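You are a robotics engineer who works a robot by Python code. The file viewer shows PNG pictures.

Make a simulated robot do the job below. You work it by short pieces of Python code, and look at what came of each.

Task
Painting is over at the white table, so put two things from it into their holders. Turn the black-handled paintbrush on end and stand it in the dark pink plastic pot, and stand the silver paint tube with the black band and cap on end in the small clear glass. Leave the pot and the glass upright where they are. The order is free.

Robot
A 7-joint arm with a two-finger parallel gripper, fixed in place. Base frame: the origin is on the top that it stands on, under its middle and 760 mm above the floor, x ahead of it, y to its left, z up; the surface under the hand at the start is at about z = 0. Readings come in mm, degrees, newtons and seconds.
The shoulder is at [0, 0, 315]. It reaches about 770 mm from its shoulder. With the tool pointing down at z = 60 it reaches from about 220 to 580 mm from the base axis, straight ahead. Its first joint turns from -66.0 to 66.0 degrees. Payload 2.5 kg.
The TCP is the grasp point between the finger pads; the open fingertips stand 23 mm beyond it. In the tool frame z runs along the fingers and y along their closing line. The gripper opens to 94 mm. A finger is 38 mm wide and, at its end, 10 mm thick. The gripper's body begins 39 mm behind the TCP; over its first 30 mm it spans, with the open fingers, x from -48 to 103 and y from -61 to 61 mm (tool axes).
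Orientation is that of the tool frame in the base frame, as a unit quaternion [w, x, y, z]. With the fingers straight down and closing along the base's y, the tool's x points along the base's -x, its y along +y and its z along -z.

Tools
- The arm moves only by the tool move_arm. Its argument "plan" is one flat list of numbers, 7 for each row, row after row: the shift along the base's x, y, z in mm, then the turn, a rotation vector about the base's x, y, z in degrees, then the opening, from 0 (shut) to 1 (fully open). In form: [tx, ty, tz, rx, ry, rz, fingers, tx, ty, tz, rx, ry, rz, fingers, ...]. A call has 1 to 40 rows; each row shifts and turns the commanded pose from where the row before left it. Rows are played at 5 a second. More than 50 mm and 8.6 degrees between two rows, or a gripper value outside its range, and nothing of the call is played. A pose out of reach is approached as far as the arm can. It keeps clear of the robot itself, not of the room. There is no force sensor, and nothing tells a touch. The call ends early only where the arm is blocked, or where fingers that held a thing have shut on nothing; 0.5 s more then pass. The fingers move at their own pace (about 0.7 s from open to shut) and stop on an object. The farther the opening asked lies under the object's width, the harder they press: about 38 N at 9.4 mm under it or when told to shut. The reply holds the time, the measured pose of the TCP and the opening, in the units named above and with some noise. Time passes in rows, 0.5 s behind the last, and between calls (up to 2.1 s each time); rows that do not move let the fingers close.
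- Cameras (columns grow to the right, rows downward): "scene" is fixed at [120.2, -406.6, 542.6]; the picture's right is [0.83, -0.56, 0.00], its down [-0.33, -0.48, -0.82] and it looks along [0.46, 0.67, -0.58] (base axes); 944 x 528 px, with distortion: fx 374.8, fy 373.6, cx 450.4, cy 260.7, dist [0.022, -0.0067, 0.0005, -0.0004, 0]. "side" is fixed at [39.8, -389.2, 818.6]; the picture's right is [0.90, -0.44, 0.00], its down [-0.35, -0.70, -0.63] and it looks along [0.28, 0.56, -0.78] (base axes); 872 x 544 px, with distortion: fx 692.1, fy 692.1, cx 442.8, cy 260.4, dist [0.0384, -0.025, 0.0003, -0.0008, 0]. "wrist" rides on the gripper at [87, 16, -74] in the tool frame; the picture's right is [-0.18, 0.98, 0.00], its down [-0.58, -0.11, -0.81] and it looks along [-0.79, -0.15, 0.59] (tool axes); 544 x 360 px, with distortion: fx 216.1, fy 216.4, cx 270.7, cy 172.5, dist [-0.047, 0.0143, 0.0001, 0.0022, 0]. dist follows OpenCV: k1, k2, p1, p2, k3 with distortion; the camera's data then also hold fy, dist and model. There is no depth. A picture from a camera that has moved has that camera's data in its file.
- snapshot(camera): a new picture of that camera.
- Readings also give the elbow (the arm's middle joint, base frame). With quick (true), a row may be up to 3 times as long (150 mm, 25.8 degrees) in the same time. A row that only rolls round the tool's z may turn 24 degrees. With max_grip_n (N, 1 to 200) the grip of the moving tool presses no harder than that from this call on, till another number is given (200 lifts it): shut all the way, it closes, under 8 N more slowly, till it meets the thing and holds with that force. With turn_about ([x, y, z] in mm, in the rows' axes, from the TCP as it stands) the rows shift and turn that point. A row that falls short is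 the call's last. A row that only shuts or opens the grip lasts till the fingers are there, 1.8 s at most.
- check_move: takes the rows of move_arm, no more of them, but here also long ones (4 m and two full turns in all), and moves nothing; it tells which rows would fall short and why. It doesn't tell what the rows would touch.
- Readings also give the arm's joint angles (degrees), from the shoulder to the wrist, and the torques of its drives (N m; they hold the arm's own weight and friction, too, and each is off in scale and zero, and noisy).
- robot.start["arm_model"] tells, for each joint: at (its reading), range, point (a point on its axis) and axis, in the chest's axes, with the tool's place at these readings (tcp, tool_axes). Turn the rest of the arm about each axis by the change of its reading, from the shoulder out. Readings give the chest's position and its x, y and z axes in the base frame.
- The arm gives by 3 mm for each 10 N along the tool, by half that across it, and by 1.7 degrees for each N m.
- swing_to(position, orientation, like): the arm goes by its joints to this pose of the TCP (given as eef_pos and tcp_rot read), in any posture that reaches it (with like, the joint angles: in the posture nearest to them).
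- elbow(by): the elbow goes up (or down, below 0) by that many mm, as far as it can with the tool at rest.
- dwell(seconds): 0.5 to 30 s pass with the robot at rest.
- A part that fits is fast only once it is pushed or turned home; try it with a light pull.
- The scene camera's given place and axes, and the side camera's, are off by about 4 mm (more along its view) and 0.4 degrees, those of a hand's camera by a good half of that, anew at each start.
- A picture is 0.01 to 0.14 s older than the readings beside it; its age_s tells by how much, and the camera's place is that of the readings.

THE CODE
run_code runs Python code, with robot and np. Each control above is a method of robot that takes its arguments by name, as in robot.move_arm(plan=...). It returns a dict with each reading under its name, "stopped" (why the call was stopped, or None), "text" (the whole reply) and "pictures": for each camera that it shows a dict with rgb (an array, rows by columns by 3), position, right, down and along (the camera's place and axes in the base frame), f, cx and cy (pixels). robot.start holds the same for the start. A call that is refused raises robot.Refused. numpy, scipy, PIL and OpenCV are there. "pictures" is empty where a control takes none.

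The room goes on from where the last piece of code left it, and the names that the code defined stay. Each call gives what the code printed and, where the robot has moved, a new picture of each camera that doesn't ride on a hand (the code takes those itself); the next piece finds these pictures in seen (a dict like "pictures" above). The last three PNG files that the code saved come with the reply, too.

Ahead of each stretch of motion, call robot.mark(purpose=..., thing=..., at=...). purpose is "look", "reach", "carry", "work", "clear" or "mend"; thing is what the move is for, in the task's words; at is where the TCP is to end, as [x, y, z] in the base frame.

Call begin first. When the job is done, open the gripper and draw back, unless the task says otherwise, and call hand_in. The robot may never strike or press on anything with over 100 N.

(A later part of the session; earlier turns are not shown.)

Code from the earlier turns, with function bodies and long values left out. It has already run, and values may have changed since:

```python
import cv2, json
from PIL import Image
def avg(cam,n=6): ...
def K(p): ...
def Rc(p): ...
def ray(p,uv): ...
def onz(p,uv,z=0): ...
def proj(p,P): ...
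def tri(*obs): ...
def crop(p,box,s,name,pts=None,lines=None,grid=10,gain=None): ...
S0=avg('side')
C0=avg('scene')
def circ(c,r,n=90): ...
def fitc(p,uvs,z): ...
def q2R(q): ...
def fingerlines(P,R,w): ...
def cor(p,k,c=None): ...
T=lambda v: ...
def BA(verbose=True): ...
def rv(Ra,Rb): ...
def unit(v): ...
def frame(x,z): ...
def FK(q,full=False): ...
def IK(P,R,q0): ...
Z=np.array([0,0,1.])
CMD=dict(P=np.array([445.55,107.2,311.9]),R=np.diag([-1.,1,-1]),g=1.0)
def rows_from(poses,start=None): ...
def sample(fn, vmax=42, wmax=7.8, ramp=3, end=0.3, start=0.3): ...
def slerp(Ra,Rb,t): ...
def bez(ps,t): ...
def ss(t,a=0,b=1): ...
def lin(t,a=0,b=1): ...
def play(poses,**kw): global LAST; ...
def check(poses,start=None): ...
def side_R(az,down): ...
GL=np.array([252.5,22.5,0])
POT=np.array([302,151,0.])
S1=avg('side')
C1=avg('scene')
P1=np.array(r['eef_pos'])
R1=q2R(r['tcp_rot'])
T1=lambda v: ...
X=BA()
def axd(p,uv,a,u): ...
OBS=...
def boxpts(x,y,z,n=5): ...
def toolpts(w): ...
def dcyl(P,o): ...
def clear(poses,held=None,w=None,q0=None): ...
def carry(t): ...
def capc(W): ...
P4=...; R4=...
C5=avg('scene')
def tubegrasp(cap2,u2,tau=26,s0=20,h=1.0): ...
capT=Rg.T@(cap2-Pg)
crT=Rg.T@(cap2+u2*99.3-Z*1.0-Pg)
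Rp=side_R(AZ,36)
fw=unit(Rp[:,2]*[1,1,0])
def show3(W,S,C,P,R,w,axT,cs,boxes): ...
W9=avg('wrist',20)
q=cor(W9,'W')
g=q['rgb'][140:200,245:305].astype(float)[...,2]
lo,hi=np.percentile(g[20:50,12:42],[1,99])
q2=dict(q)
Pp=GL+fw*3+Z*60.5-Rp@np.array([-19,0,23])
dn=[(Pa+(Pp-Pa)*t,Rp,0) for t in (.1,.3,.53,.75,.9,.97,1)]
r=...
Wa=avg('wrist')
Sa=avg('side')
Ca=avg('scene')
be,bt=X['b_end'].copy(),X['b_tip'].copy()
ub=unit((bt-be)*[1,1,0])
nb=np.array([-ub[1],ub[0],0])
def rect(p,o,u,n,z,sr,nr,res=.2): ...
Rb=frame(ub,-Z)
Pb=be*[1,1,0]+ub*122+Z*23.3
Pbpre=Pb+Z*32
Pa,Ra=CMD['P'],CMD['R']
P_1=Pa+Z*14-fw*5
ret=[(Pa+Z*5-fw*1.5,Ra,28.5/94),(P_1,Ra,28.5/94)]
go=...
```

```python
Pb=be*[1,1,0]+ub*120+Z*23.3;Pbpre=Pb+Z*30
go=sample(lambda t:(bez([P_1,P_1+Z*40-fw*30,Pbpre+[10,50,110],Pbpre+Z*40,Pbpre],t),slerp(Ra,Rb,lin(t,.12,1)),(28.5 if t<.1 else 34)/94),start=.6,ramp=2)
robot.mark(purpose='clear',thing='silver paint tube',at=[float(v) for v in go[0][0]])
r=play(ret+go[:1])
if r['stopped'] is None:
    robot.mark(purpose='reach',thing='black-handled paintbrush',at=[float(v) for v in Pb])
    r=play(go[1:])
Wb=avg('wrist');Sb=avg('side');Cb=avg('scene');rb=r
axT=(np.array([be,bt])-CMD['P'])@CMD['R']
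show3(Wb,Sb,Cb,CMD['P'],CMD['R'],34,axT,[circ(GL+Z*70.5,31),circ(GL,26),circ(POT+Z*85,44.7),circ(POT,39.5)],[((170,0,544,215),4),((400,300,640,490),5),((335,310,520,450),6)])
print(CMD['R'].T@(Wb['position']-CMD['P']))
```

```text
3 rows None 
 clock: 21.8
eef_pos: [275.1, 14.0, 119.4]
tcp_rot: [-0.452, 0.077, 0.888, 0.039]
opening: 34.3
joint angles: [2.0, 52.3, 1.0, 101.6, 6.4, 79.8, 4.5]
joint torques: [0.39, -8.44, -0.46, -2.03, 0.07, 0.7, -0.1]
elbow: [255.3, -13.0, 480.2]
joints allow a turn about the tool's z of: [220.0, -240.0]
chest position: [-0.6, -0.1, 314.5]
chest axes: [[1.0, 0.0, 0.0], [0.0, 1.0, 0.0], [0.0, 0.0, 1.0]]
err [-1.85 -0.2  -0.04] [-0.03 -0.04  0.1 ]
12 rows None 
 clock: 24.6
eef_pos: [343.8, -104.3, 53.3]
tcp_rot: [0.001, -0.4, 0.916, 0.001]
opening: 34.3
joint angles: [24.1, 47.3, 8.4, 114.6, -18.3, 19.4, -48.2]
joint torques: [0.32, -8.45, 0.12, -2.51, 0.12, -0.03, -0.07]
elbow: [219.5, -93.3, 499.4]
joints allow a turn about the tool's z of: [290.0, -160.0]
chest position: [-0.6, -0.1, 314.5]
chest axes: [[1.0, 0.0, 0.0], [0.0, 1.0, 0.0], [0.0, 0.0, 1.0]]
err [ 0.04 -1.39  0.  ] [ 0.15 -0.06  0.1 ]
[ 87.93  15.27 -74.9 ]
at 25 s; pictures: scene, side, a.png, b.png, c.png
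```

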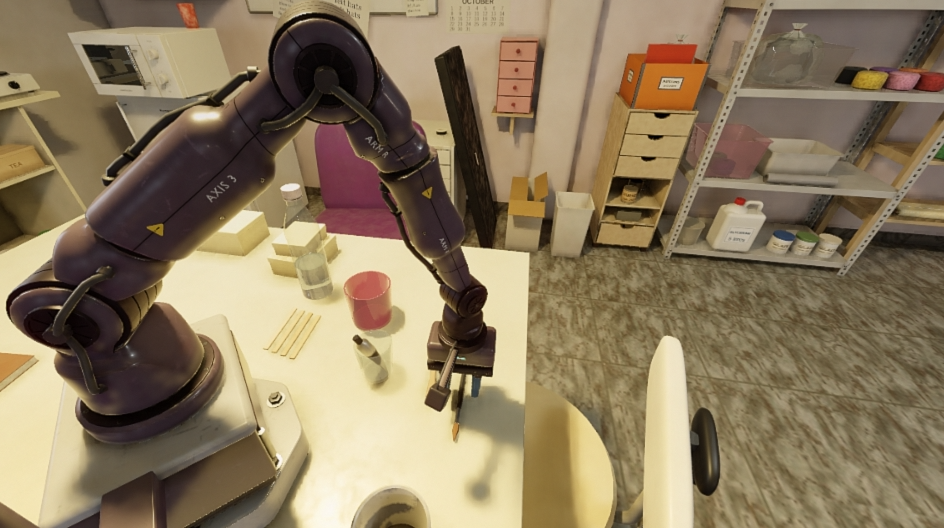

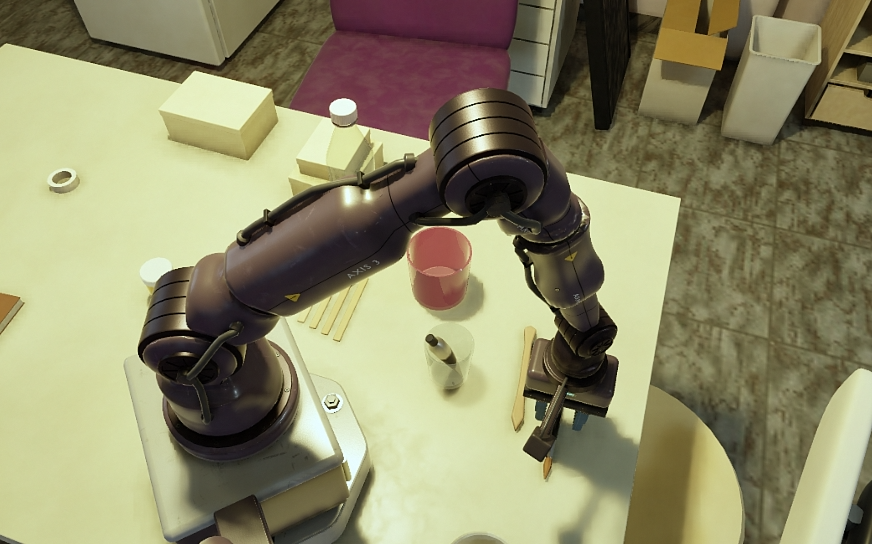

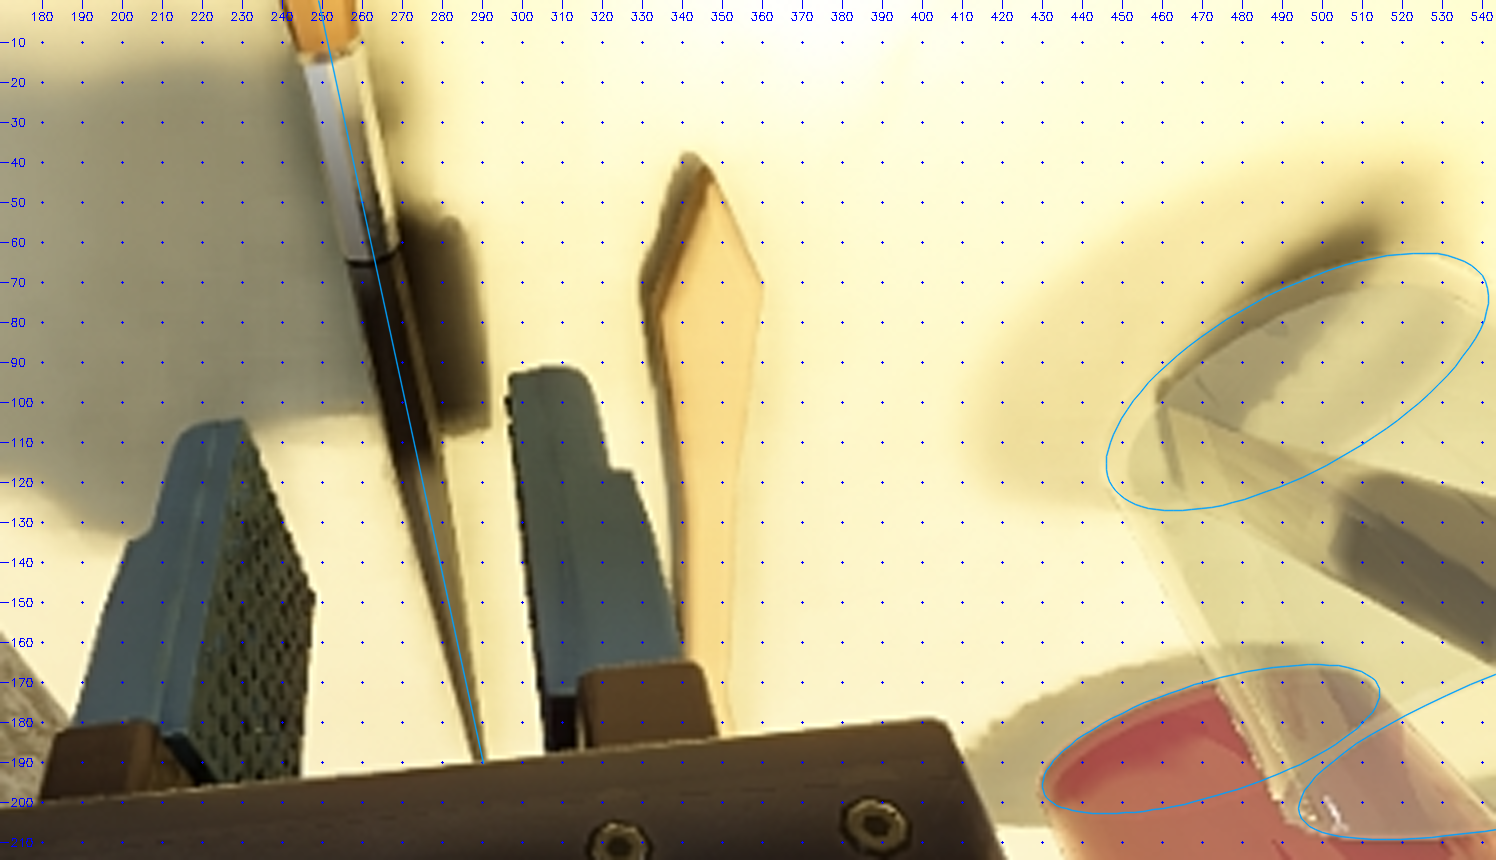

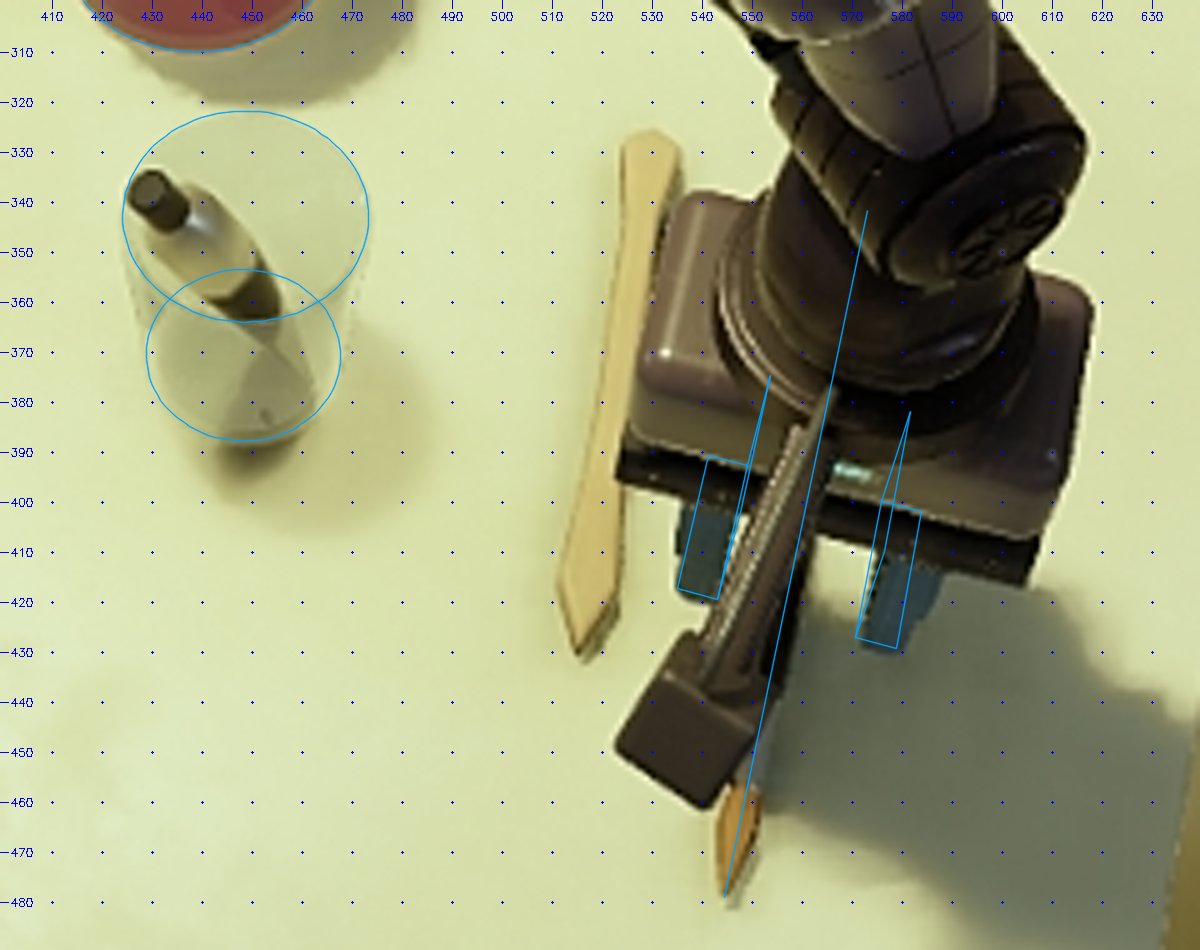

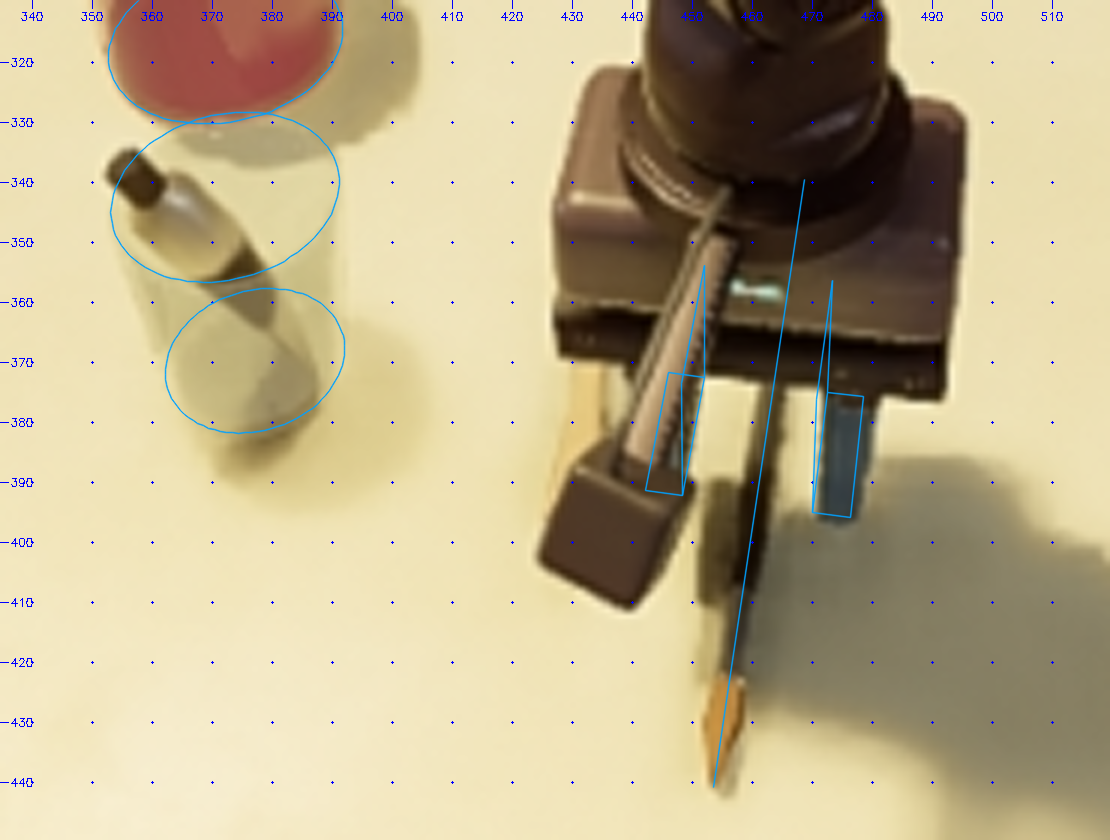

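```python
q=cor(Wb,'W');print(tri((q,(346.3,41)),(cor(S0,'S'),(515.3,430.7)),(cor(C0,'C'),(429,406.3))),tri((q,(263,65)),(cor(S0,'S'),(552.8,437.5)),(cor(C0,'C'),(458,407.0))))
Pb[2]=22.6;Pa=CMD['P']
dn=[(Pa+(Pb-Pa)*t,Rb,g/94) for t,g in [(.3,30),(.65,25),(.9,21),(1,21)]]+[(Pb,Rb,0)]
robot.mark(purpose='reach',thing='black-handled paintbrush',at=[float(v) for v in Pb])
r=play(dn,max_grip_n=32)
Wc=avg('wrist');q=cor(Wc,'W');crop(q,(190,0,370,215),5,'a.png',lines=[proj(q,[be,bt])])
print(CMD['R'].T@(Wc['position']-CMD['P']))
```

```text
(array([289.26, -92.34,   2.07]), [0.8, 0.4, 0.4]) (array([ 325.46, -122.08,    6.1 ]), [0.8, 0.5, 0.2])
5 rows None 
 clock: 26.5
eef_pos: [344.1, -103.4, 23.0]
tcp_rot: [0.0, -0.4, 0.916, 0.0]
opening: 7.7
joint angles: [22.4, 52.7, 6.5, 112.3, -19.1, 16.0, -47.2]
joint torques: [0.91, -7.62, 0.07, -1.84, 0.04, -0.27, -0.08]
elbow: [238.0, -95.8, 476.2]
joints allow a turn about the tool's z of: [290.0, -170.0]
chest position: [-0.6, -0.1, 314.5]
chest axes: [[1.0, 0.0, 0.0], [0.0, 1.0, 0.0], [0.0, 0.0, 1.0]]
err [ 0.34 -0.49  0.4 ] [0.  0.  0.1]
[ 86.85  15.72 -73.5 ]
at 27 s; pictures: scene, side, a.png
```

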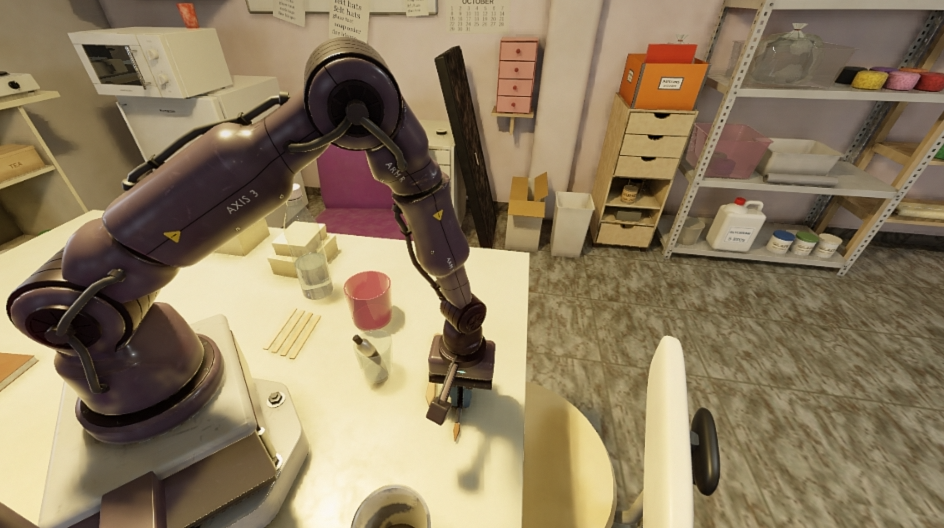

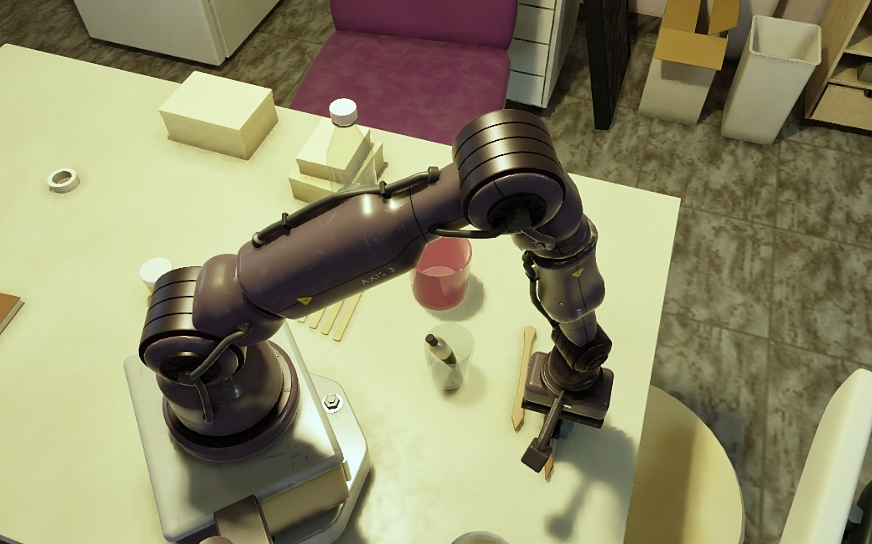

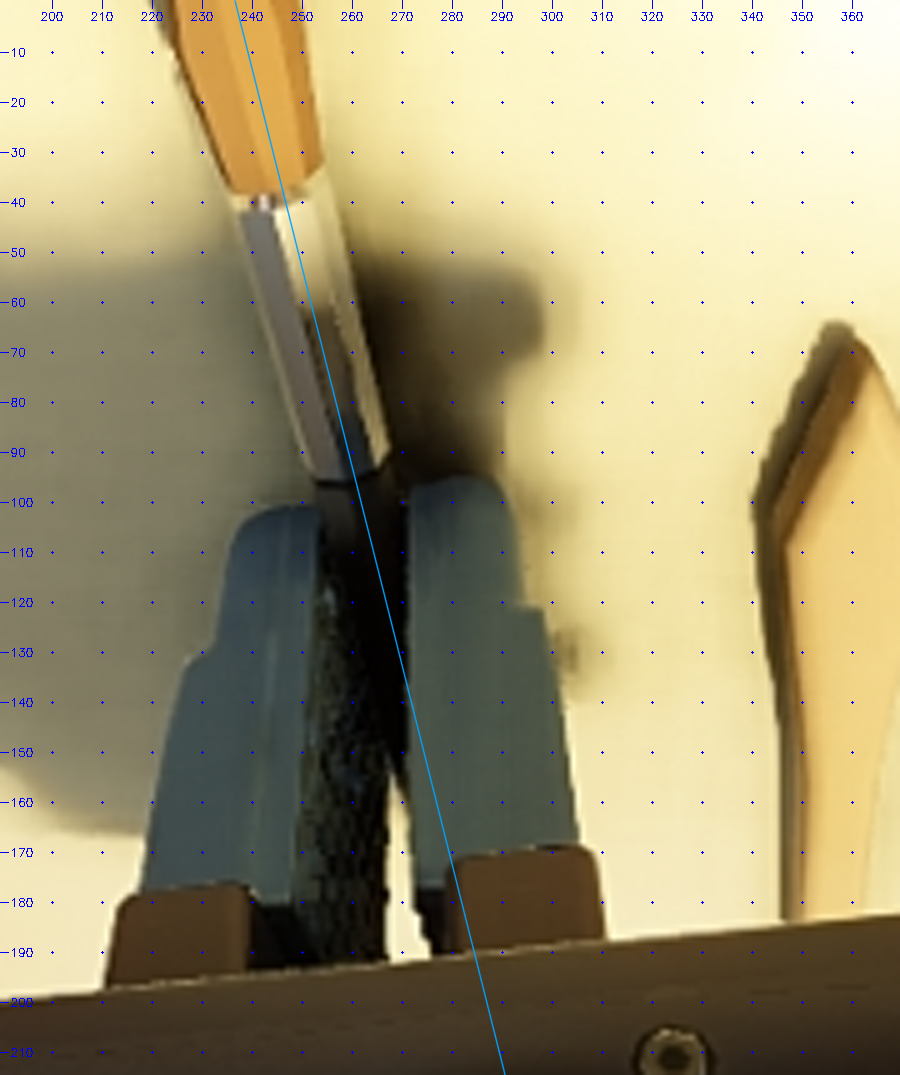

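```python
Sx,Cx=cor(S0,'S'),cor(C0,'C')
for z in (0,2,4,6,8):
    a,b=onz(Sx,(438.5,265.7),z),onz(Sx,(438.5,307.3),z);c=onz(Cx,(374,303.3),z)
    print(z,[round(float(np.linalg.norm((v-POT)[:2])),1) for v in (a,b,c)])
def bl(x,y,z):
    c=lambda i,j,k:[x[i],y[j],z[k]]
    return [np.array([c(0,0,k),c(1,0,k),c(1,1,k),c(0,1,k),c(0,0,k)]) for k in (0,1)]+[np.array([c(i,j,0),c(i,j,1)]) for i in (0,1) for j in (0,1)]
Ls=bl((-30,30),(-52,52),(-90,-56))+bl((-48,-30),(-18,18),(-85,-62))
q=cor(S1,'S');crop(q,(600,150,700,250),8,'a.png',lines=[proj(q,l@R1.T+P1) for l in Ls])
q=cor(C1,'C');crop(q,(475,205,545,280),11,'b.png',lines=[proj(q,l@R1.T+P1) for l in Ls])
q=cor(C5,'C');crop(q,(460,180,545,260),10,'c.png',lines=[proj(q,l@R4.T+P4) for l in Ls])
```

```text
0 [40.7, 35.0, 39.5]
2 [39.1, 36.4, 37.2]
4 [37.5, 37.8, 35.0]
6 [36.0, 39.1, 32.7]
8 [34.4, 40.5, 30.5]
at 27 s; pictures: a.png, b.png, c.png
```

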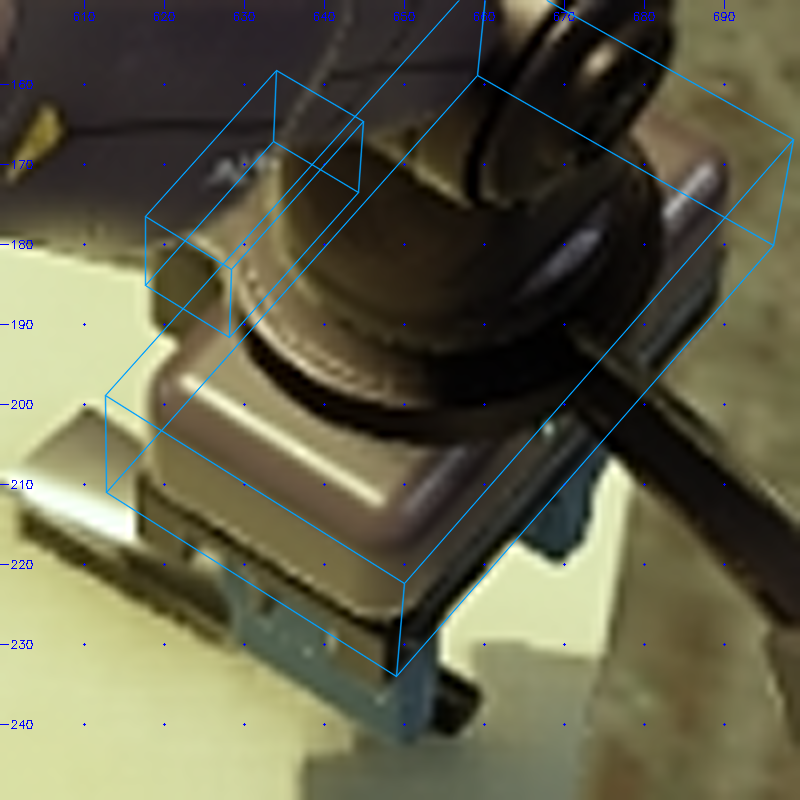

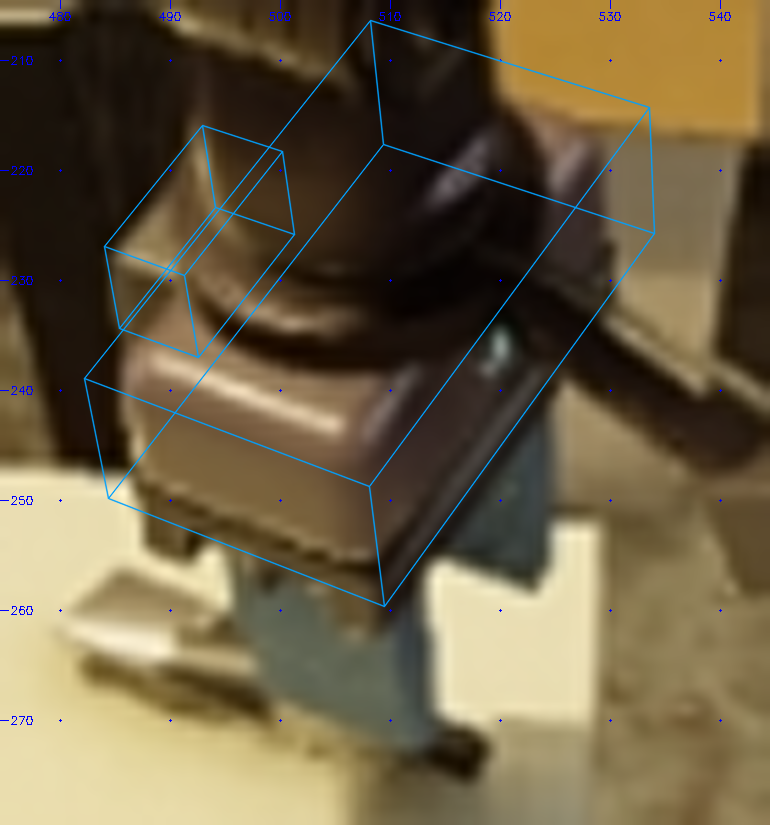

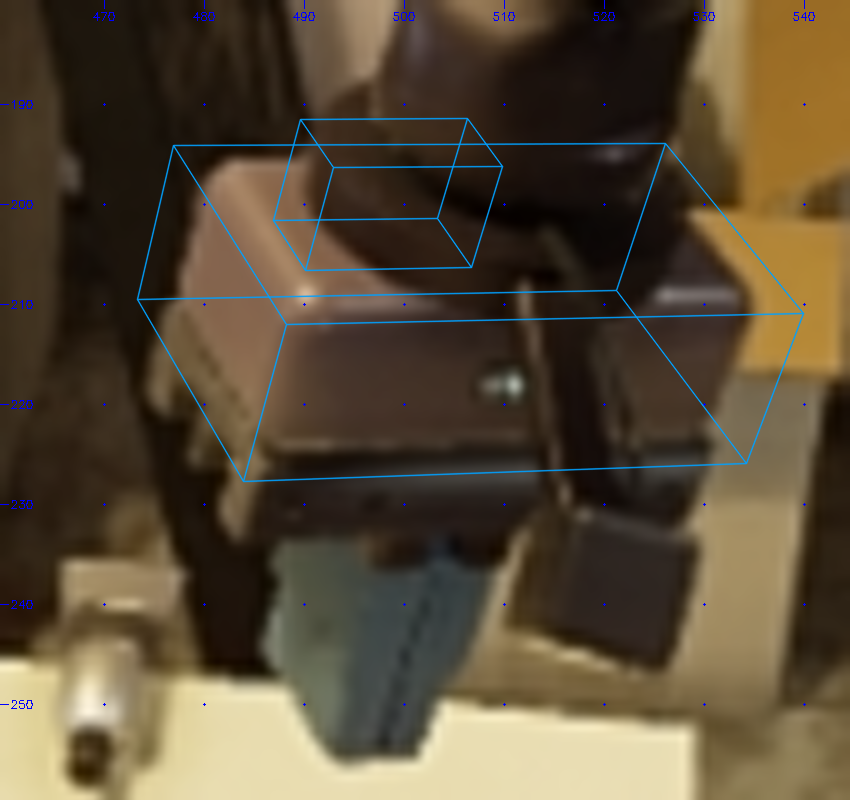

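```python
beT=np.array([-118.7,0,18.4]);btT=np.array([81,0,18.4])
brT=np.array([beT+(btT-beT)*t for t in np.linspace(0,1,30)])
AZ=145;Rp=side_R(AZ,13.5);fw=unit(Rp[:,2]*[1,1,0])
Pp=POT+fw*17.5+Z*4.7-Rp@beT;Pov=Pp+Z*94-fw*8;print(Pp,Pov)
Pa,Ra=CMD['P'],CMD['R']
lift=[(Pa+Z*6,Ra,0),(Pa+Z*22,Ra,0)]
Pl=lift[-1][0]
cs=sample(lambda t:(bez([Pl,Pl+[10,5,90],[350,40,240],Pov+[15,-35,22],Pov],t),slerp(Ra,Rp,lin(t,.02,.97)),0),vmax=32,wmax=7,start=.6)
c=check(lift+cs+[(Pp,Rp,0)]);print(c);clear(lift+cs+[(Pp,Rp,0)],brT,8)
```

```text
[279.62 166.67 124.42] [286.18 162.08 218.42]
every row is in reach
0 [ 344. -103.   29.] ['fing:table 6', 'body:glass 60', 'cam:mug 65', 'held:table 10'] [ 22.  52.   6. 113. -16.  16. -50.] 0.0
1 [ 344. -103.   45.] ['fing:table 22', 'body:glass 62', 'cam:mug 65', 'held:table 26'] [ 21.  49.   5. 114. -13.  18. -53.] 0.0
2 [ 345. -101.   60.] ['fing:table 36', 'body:glass 68', 'cam:mug 73', 'held:table 39'] [ 19.  46.   4. 114.  -9.  22. -53.] 0.0
3 [347. -95.  77.] ['fing:table 51', 'body:glass 78', 'cam:mug 89', 'held:table 49'] [ 16.  44.   2. 112.  -6.  30. -51.] 0.0
4 [347. -86.  96.] ['fing:table 69', 'body:glass 91', 'cam:mug 112', 'held:table 61'] [ 13.  43.   1. 109.  -5.  38. -47.] 0.0
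5 [348. -72. 118.] ['fing:glass 89', 'body:glass 109', 'cam:mug 142', 'held:table 73'] [ 10.  41.  -0. 107.  -4.  48. -41.] 0.0
6 [347. -54. 139.] ['fing:glass 86', 'body:glass 128', 'cam:tube 154', 'held:table 85'] [  8.  40.  -0. 104.  -2.  57. -36.] 0.0
7 [345. -35. 158.] ['fing:glass 90', 'body:pot 137', 'cam:tube 167', 'held:table 95'] [  6.  40.  -0. 101.  -0.  65. -30.] 0.0
8 [342. -14. 175.] ['fing:glass 99', 'body:pot 140', 'cam:tube 183', 'held:table 104'] [  3.  40.   0.  99.   2.  73. -24.] 0.0
9 [338.   8. 190.] ['fing:glass 106', 'body:pot 143', 'cam:tube 197', 'held:table 110'] [  1.  40.   0.  97.   5.  80. -19.] 0.0
10 [333.  30. 202.] ['fing:pot 109', 'body:pot 145', 'cam:tube 207', 'held:pot 99'] [ -0.  41.   0.  95.   9.  86. -13.] 0.0
11 [328.  52. 213.] ['fing:pot 109', 'body:pot 145', 'cam:bottle 215', 'held:pot 84'] [-2. 41.  0. 94. 13. 90. -7.] 0.0
12 [322.  73. 220.] ['fing:pot 110', 'body:pot 141', 'cam:bottle 199', 'held:pot 68'] [-4. 42.  0. 93. 17. 94. -2.] 0.0
13 [315.  93. 225.] ['fing:pot 111', 'body:pot 134', 'cam:bottle 185', 'held:pot 51'] [-5. 43.  0. 93. 22. 97.  4.] 0.0
14 [308. 111. 228.] ['fing:pot 113', 'body:pot 126', 'cam:bottle 172', 'held:pot 36'] [-6. 44.  0. 94. 26. 99.  9.] 0.0
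15 [302. 127. 228.] ['fing:pot 115', 'body:pot 117', 'cam:bottle 160', 'held:pot 28'] [ -7.  45.   0.  95.  31. 100.  13.] 0.0
16 [296. 141. 226.] ['fing:bottle 101', 'body:pot 109', 'cam:bottle 150', 'held:pot 24'] [ -8.  46.   0.  96.  36. 101.  18.] 0.0
17 [291. 151. 224.] ['fing:bottle 90', 'body:pot 103', 'cam:bottle 144', 'held:pot 20'] [ -8.  47.   0.  98.  40. 101.  21.] 0.0
18 [289. 156. 222.] ['fing:bottle 84', 'body:pot 99', 'cam:bottle 140', 'held:pot 17'] [ -8.  48.   0.  99.  42. 101.  22.] 0.0
19 [286. 162. 218.] ['fing:bottle 77', 'body:pot 96', 'cam:bottle 134', 'held:pot 14'] [ -9.  48.   0.  99.  43. 101.  23.] 0.0
20 [280. 167. 124.] ['fing:pot 16', 'body:pot 2', 'cam:bottle 108', 'held:pot -27'] [-10.  62.   0.  94.  43.  93.  16.] 0.0
at 27 s; pictures: scene, side
```

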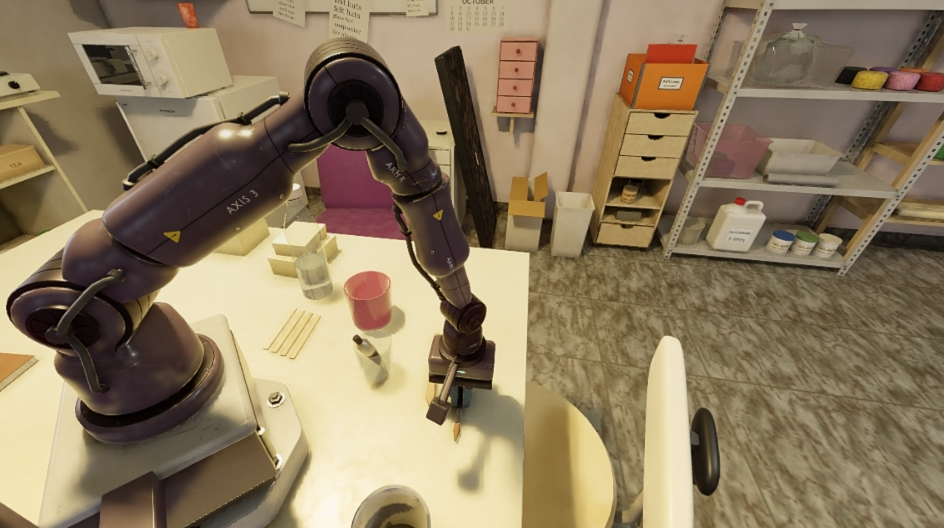

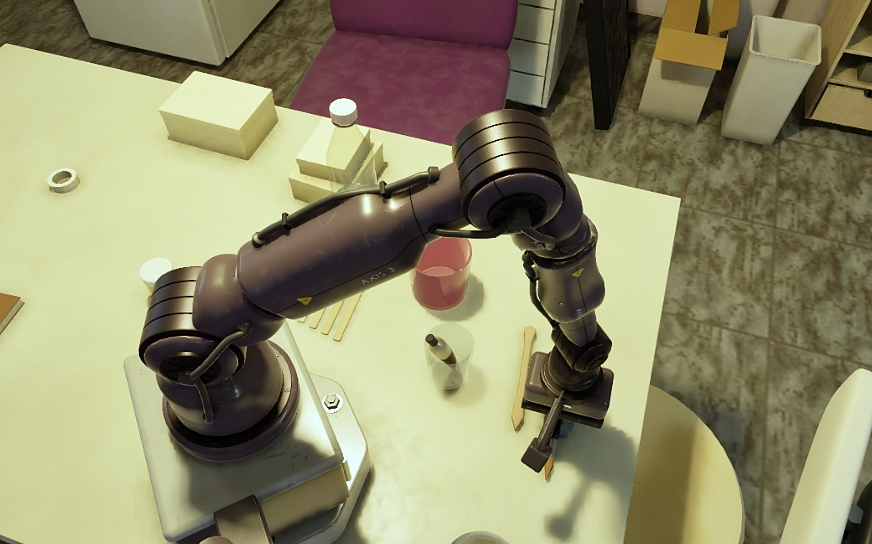

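```python
robot.mark(purpose='carry',thing='black-handled paintbrush',at=[float(v) for v in Pp])
r=play(lift+cs)
Wd=avg('wrist');Sd=avg('side');Cd=avg('scene')
show3(Wd,Sd,Cd,CMD['P'],CMD['R'],7.7,[beT,btT],[circ(POT+Z*85,44.7),circ(POT,39.5)],[((190,0,370,215),5),((380,100,520,320),5),((310,170,430,340),6)])
```

```text
20 rows None 
 clock: 31.0
eef_pos: [286.7, 161.4, 217.6]
tcp_rot: [-0.591, 0.237, 0.748, 0.186]
opening: 7.7
joint angles: [-0.5, 48.8, 11.0, 98.9, 38.7, 96.6, 27.6]
joint torques: [0.49, -9.5, 0.75, -2.48, 0.48, 0.71, -0.09]
elbow: [244.3, 8.3, 495.2]
joints allow a turn about the tool's z of: [160.0, -270.0]
chest position: [-0.6, -0.1, 314.5]
chest axes: [[1.0, 0.0, 0.0], [0.0, 1.0, 0.0], [0.0, 0.0, 1.0]]
err [ 0.52 -0.68 -0.82] [-0.04  0.14 -0.08]
at 31 s; pictures: scene, side, a.png, b.png, c.png
```

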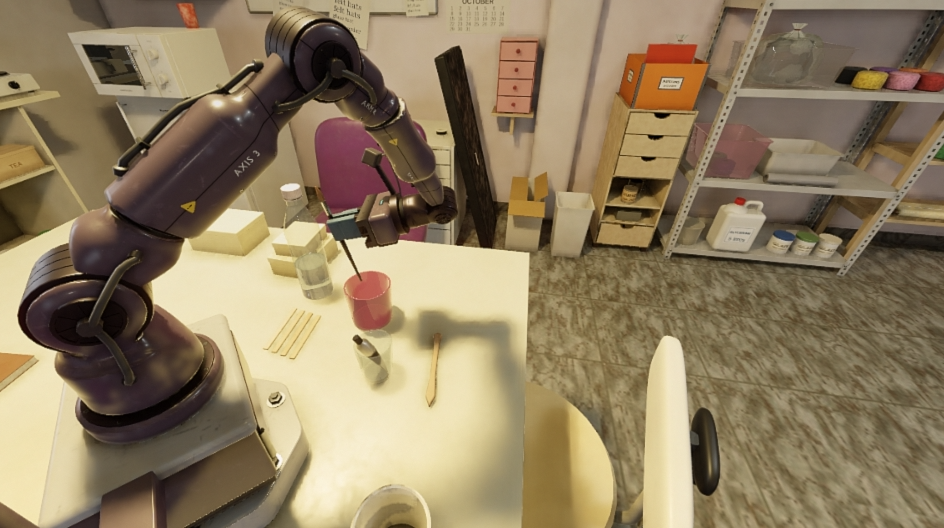

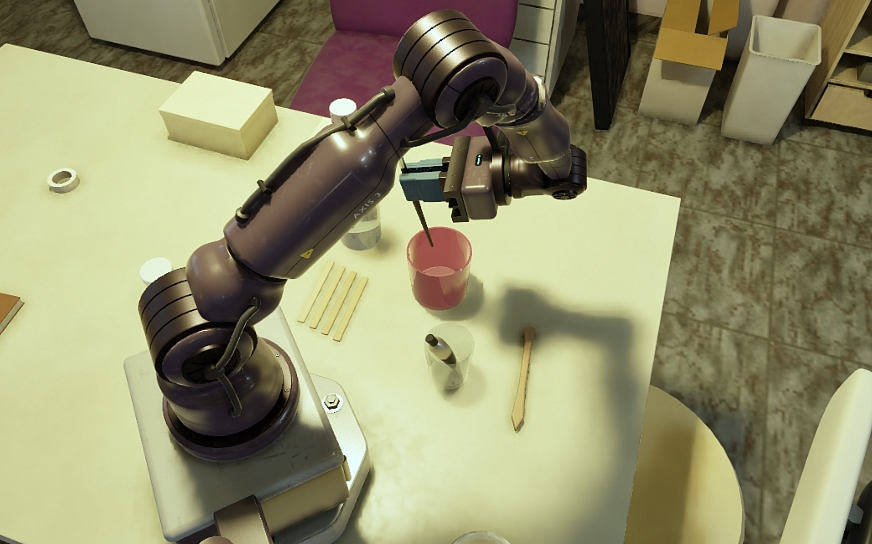

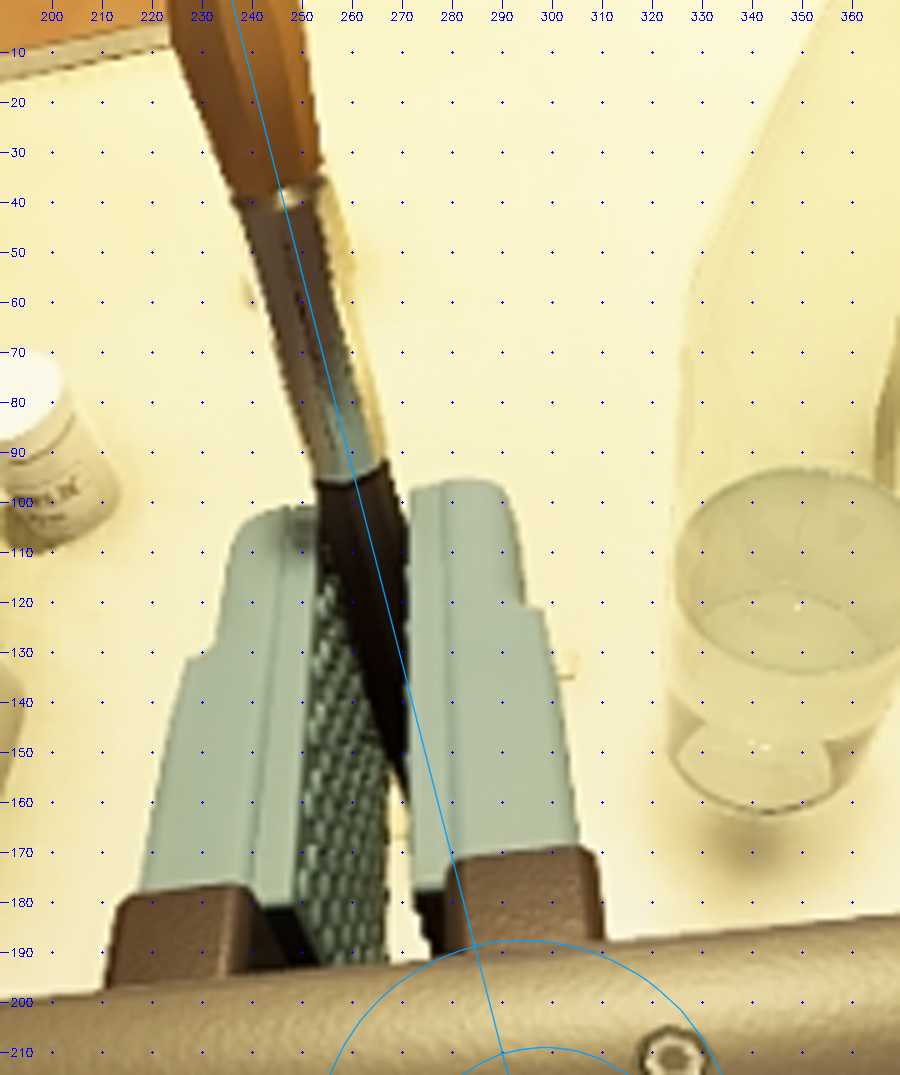

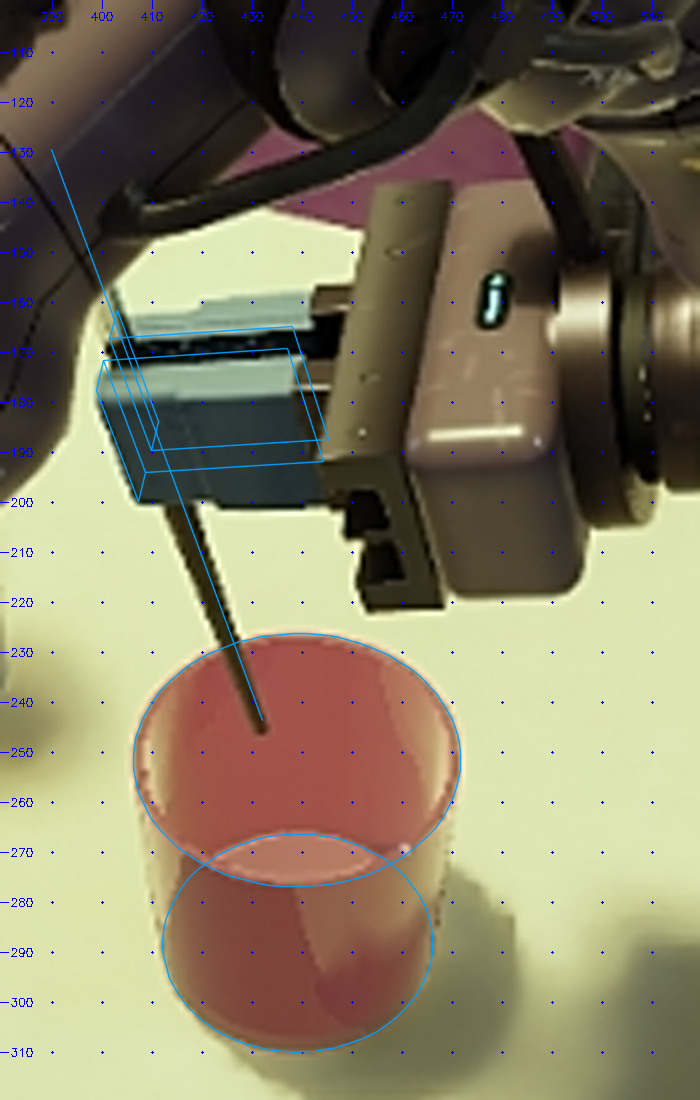

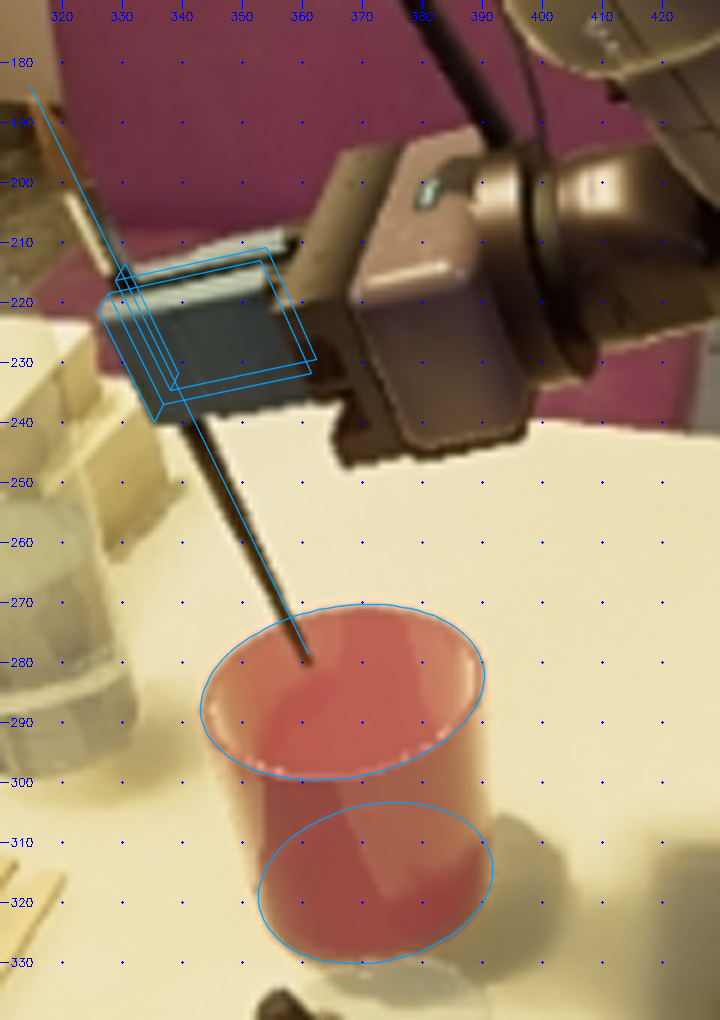

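```python
E,e=tri((cor(Sd,'S'),(432,245.8)),(cor(Cd,'C'),(360.8,280.1)));print(E,e,CMD['R'].T@(E-CMD['P']))
beT2=np.array([-119.5,-1.3,18.8])
Pp=POT+fw*17.5+Z*4.7-Rp@beT2;Pa=CMD['P'];print(Pp)
dn=[(Pa+(Pp-Pa)*t,Rp,0) for t in (.1,.32,.57,.78,.91,.975,1)]
robot.mark(purpose='carry',thing='black-handled paintbrush',at=[float(v) for v in Pp])
r=play(dn)
if r['stopped'] is None:
    robot.mark(purpose='clear',thing='black-handled paintbrush',at=[float(v) for v in Pp])
    r=play([(Pp,Rp,30/94)])
We=avg('wrist');Se=avg('side');Ce=avg('scene')
show3(We,Se,Ce,CMD['P'],CMD['R'],30,[beT,btT],[circ(POT+Z*85,44.7),circ(POT,39.5)],[((190,0,370,215),5),((380,150,520,320),5),((310,200,430,340),6)])
```

```text
[292.97 154.08  97.11] [0.1, 0.1] [-120.33   -2.66   18.44]
[280.53 167.62 125.29]
7 rows None 
 clock: 32.7
eef_pos: [280.2, 168.6, 126.0]
tcp_rot: [-0.591, 0.237, 0.748, 0.185]
opening: 7.7
joint angles: [-2.1, 63.1, 10.1, 94.1, 37.1, 89.0, 21.9]
joint torques: [-0.4, -8.23, 0.52, -1.96, 0.3, 0.16, -0.09]
elbow: [277.6, 14.4, 428.5]
joints allow a turn about the tool's z of: [170.0, -260.0]
chest position: [-0.6, -0.1, 314.5]
chest axes: [[1.0, 0.0, 0.0], [0.0, 1.0, 0.0], [0.0, 0.0, 1.0]]
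err [-0.33  0.98  0.71] [-0.12  0.16 -0.01]
1 rows None 
 clock: 33.2
eef_pos: [280.1, 168.2, 125.1]
tcp_rot: [-0.592, 0.236, 0.748, 0.185]
opening: 29.5
joint angles: [-2.2, 63.3, 10.1, 93.9, 37.0, 89.0, 21.8]
joint torques: [0.59, -9.23, 0.83, -1.73, 0.43, 0.81, -0.09]
elbow: [278.8, 14.4, 425.9]
joints allow a turn about the tool's z of: [170.0, -260.0]
chest position: [-0.6, -0.1, 314.5]
chest axes: [[1.0, 0.0, 0.0], [0.0, 1.0, 0.0], [0.0, 0.0, 1.0]]
err [-0.43  0.58 -0.19] [-0.03  0.23  0.1 ]
at 33 s; pictures: scene, side, a.png, b.png, c.png
```

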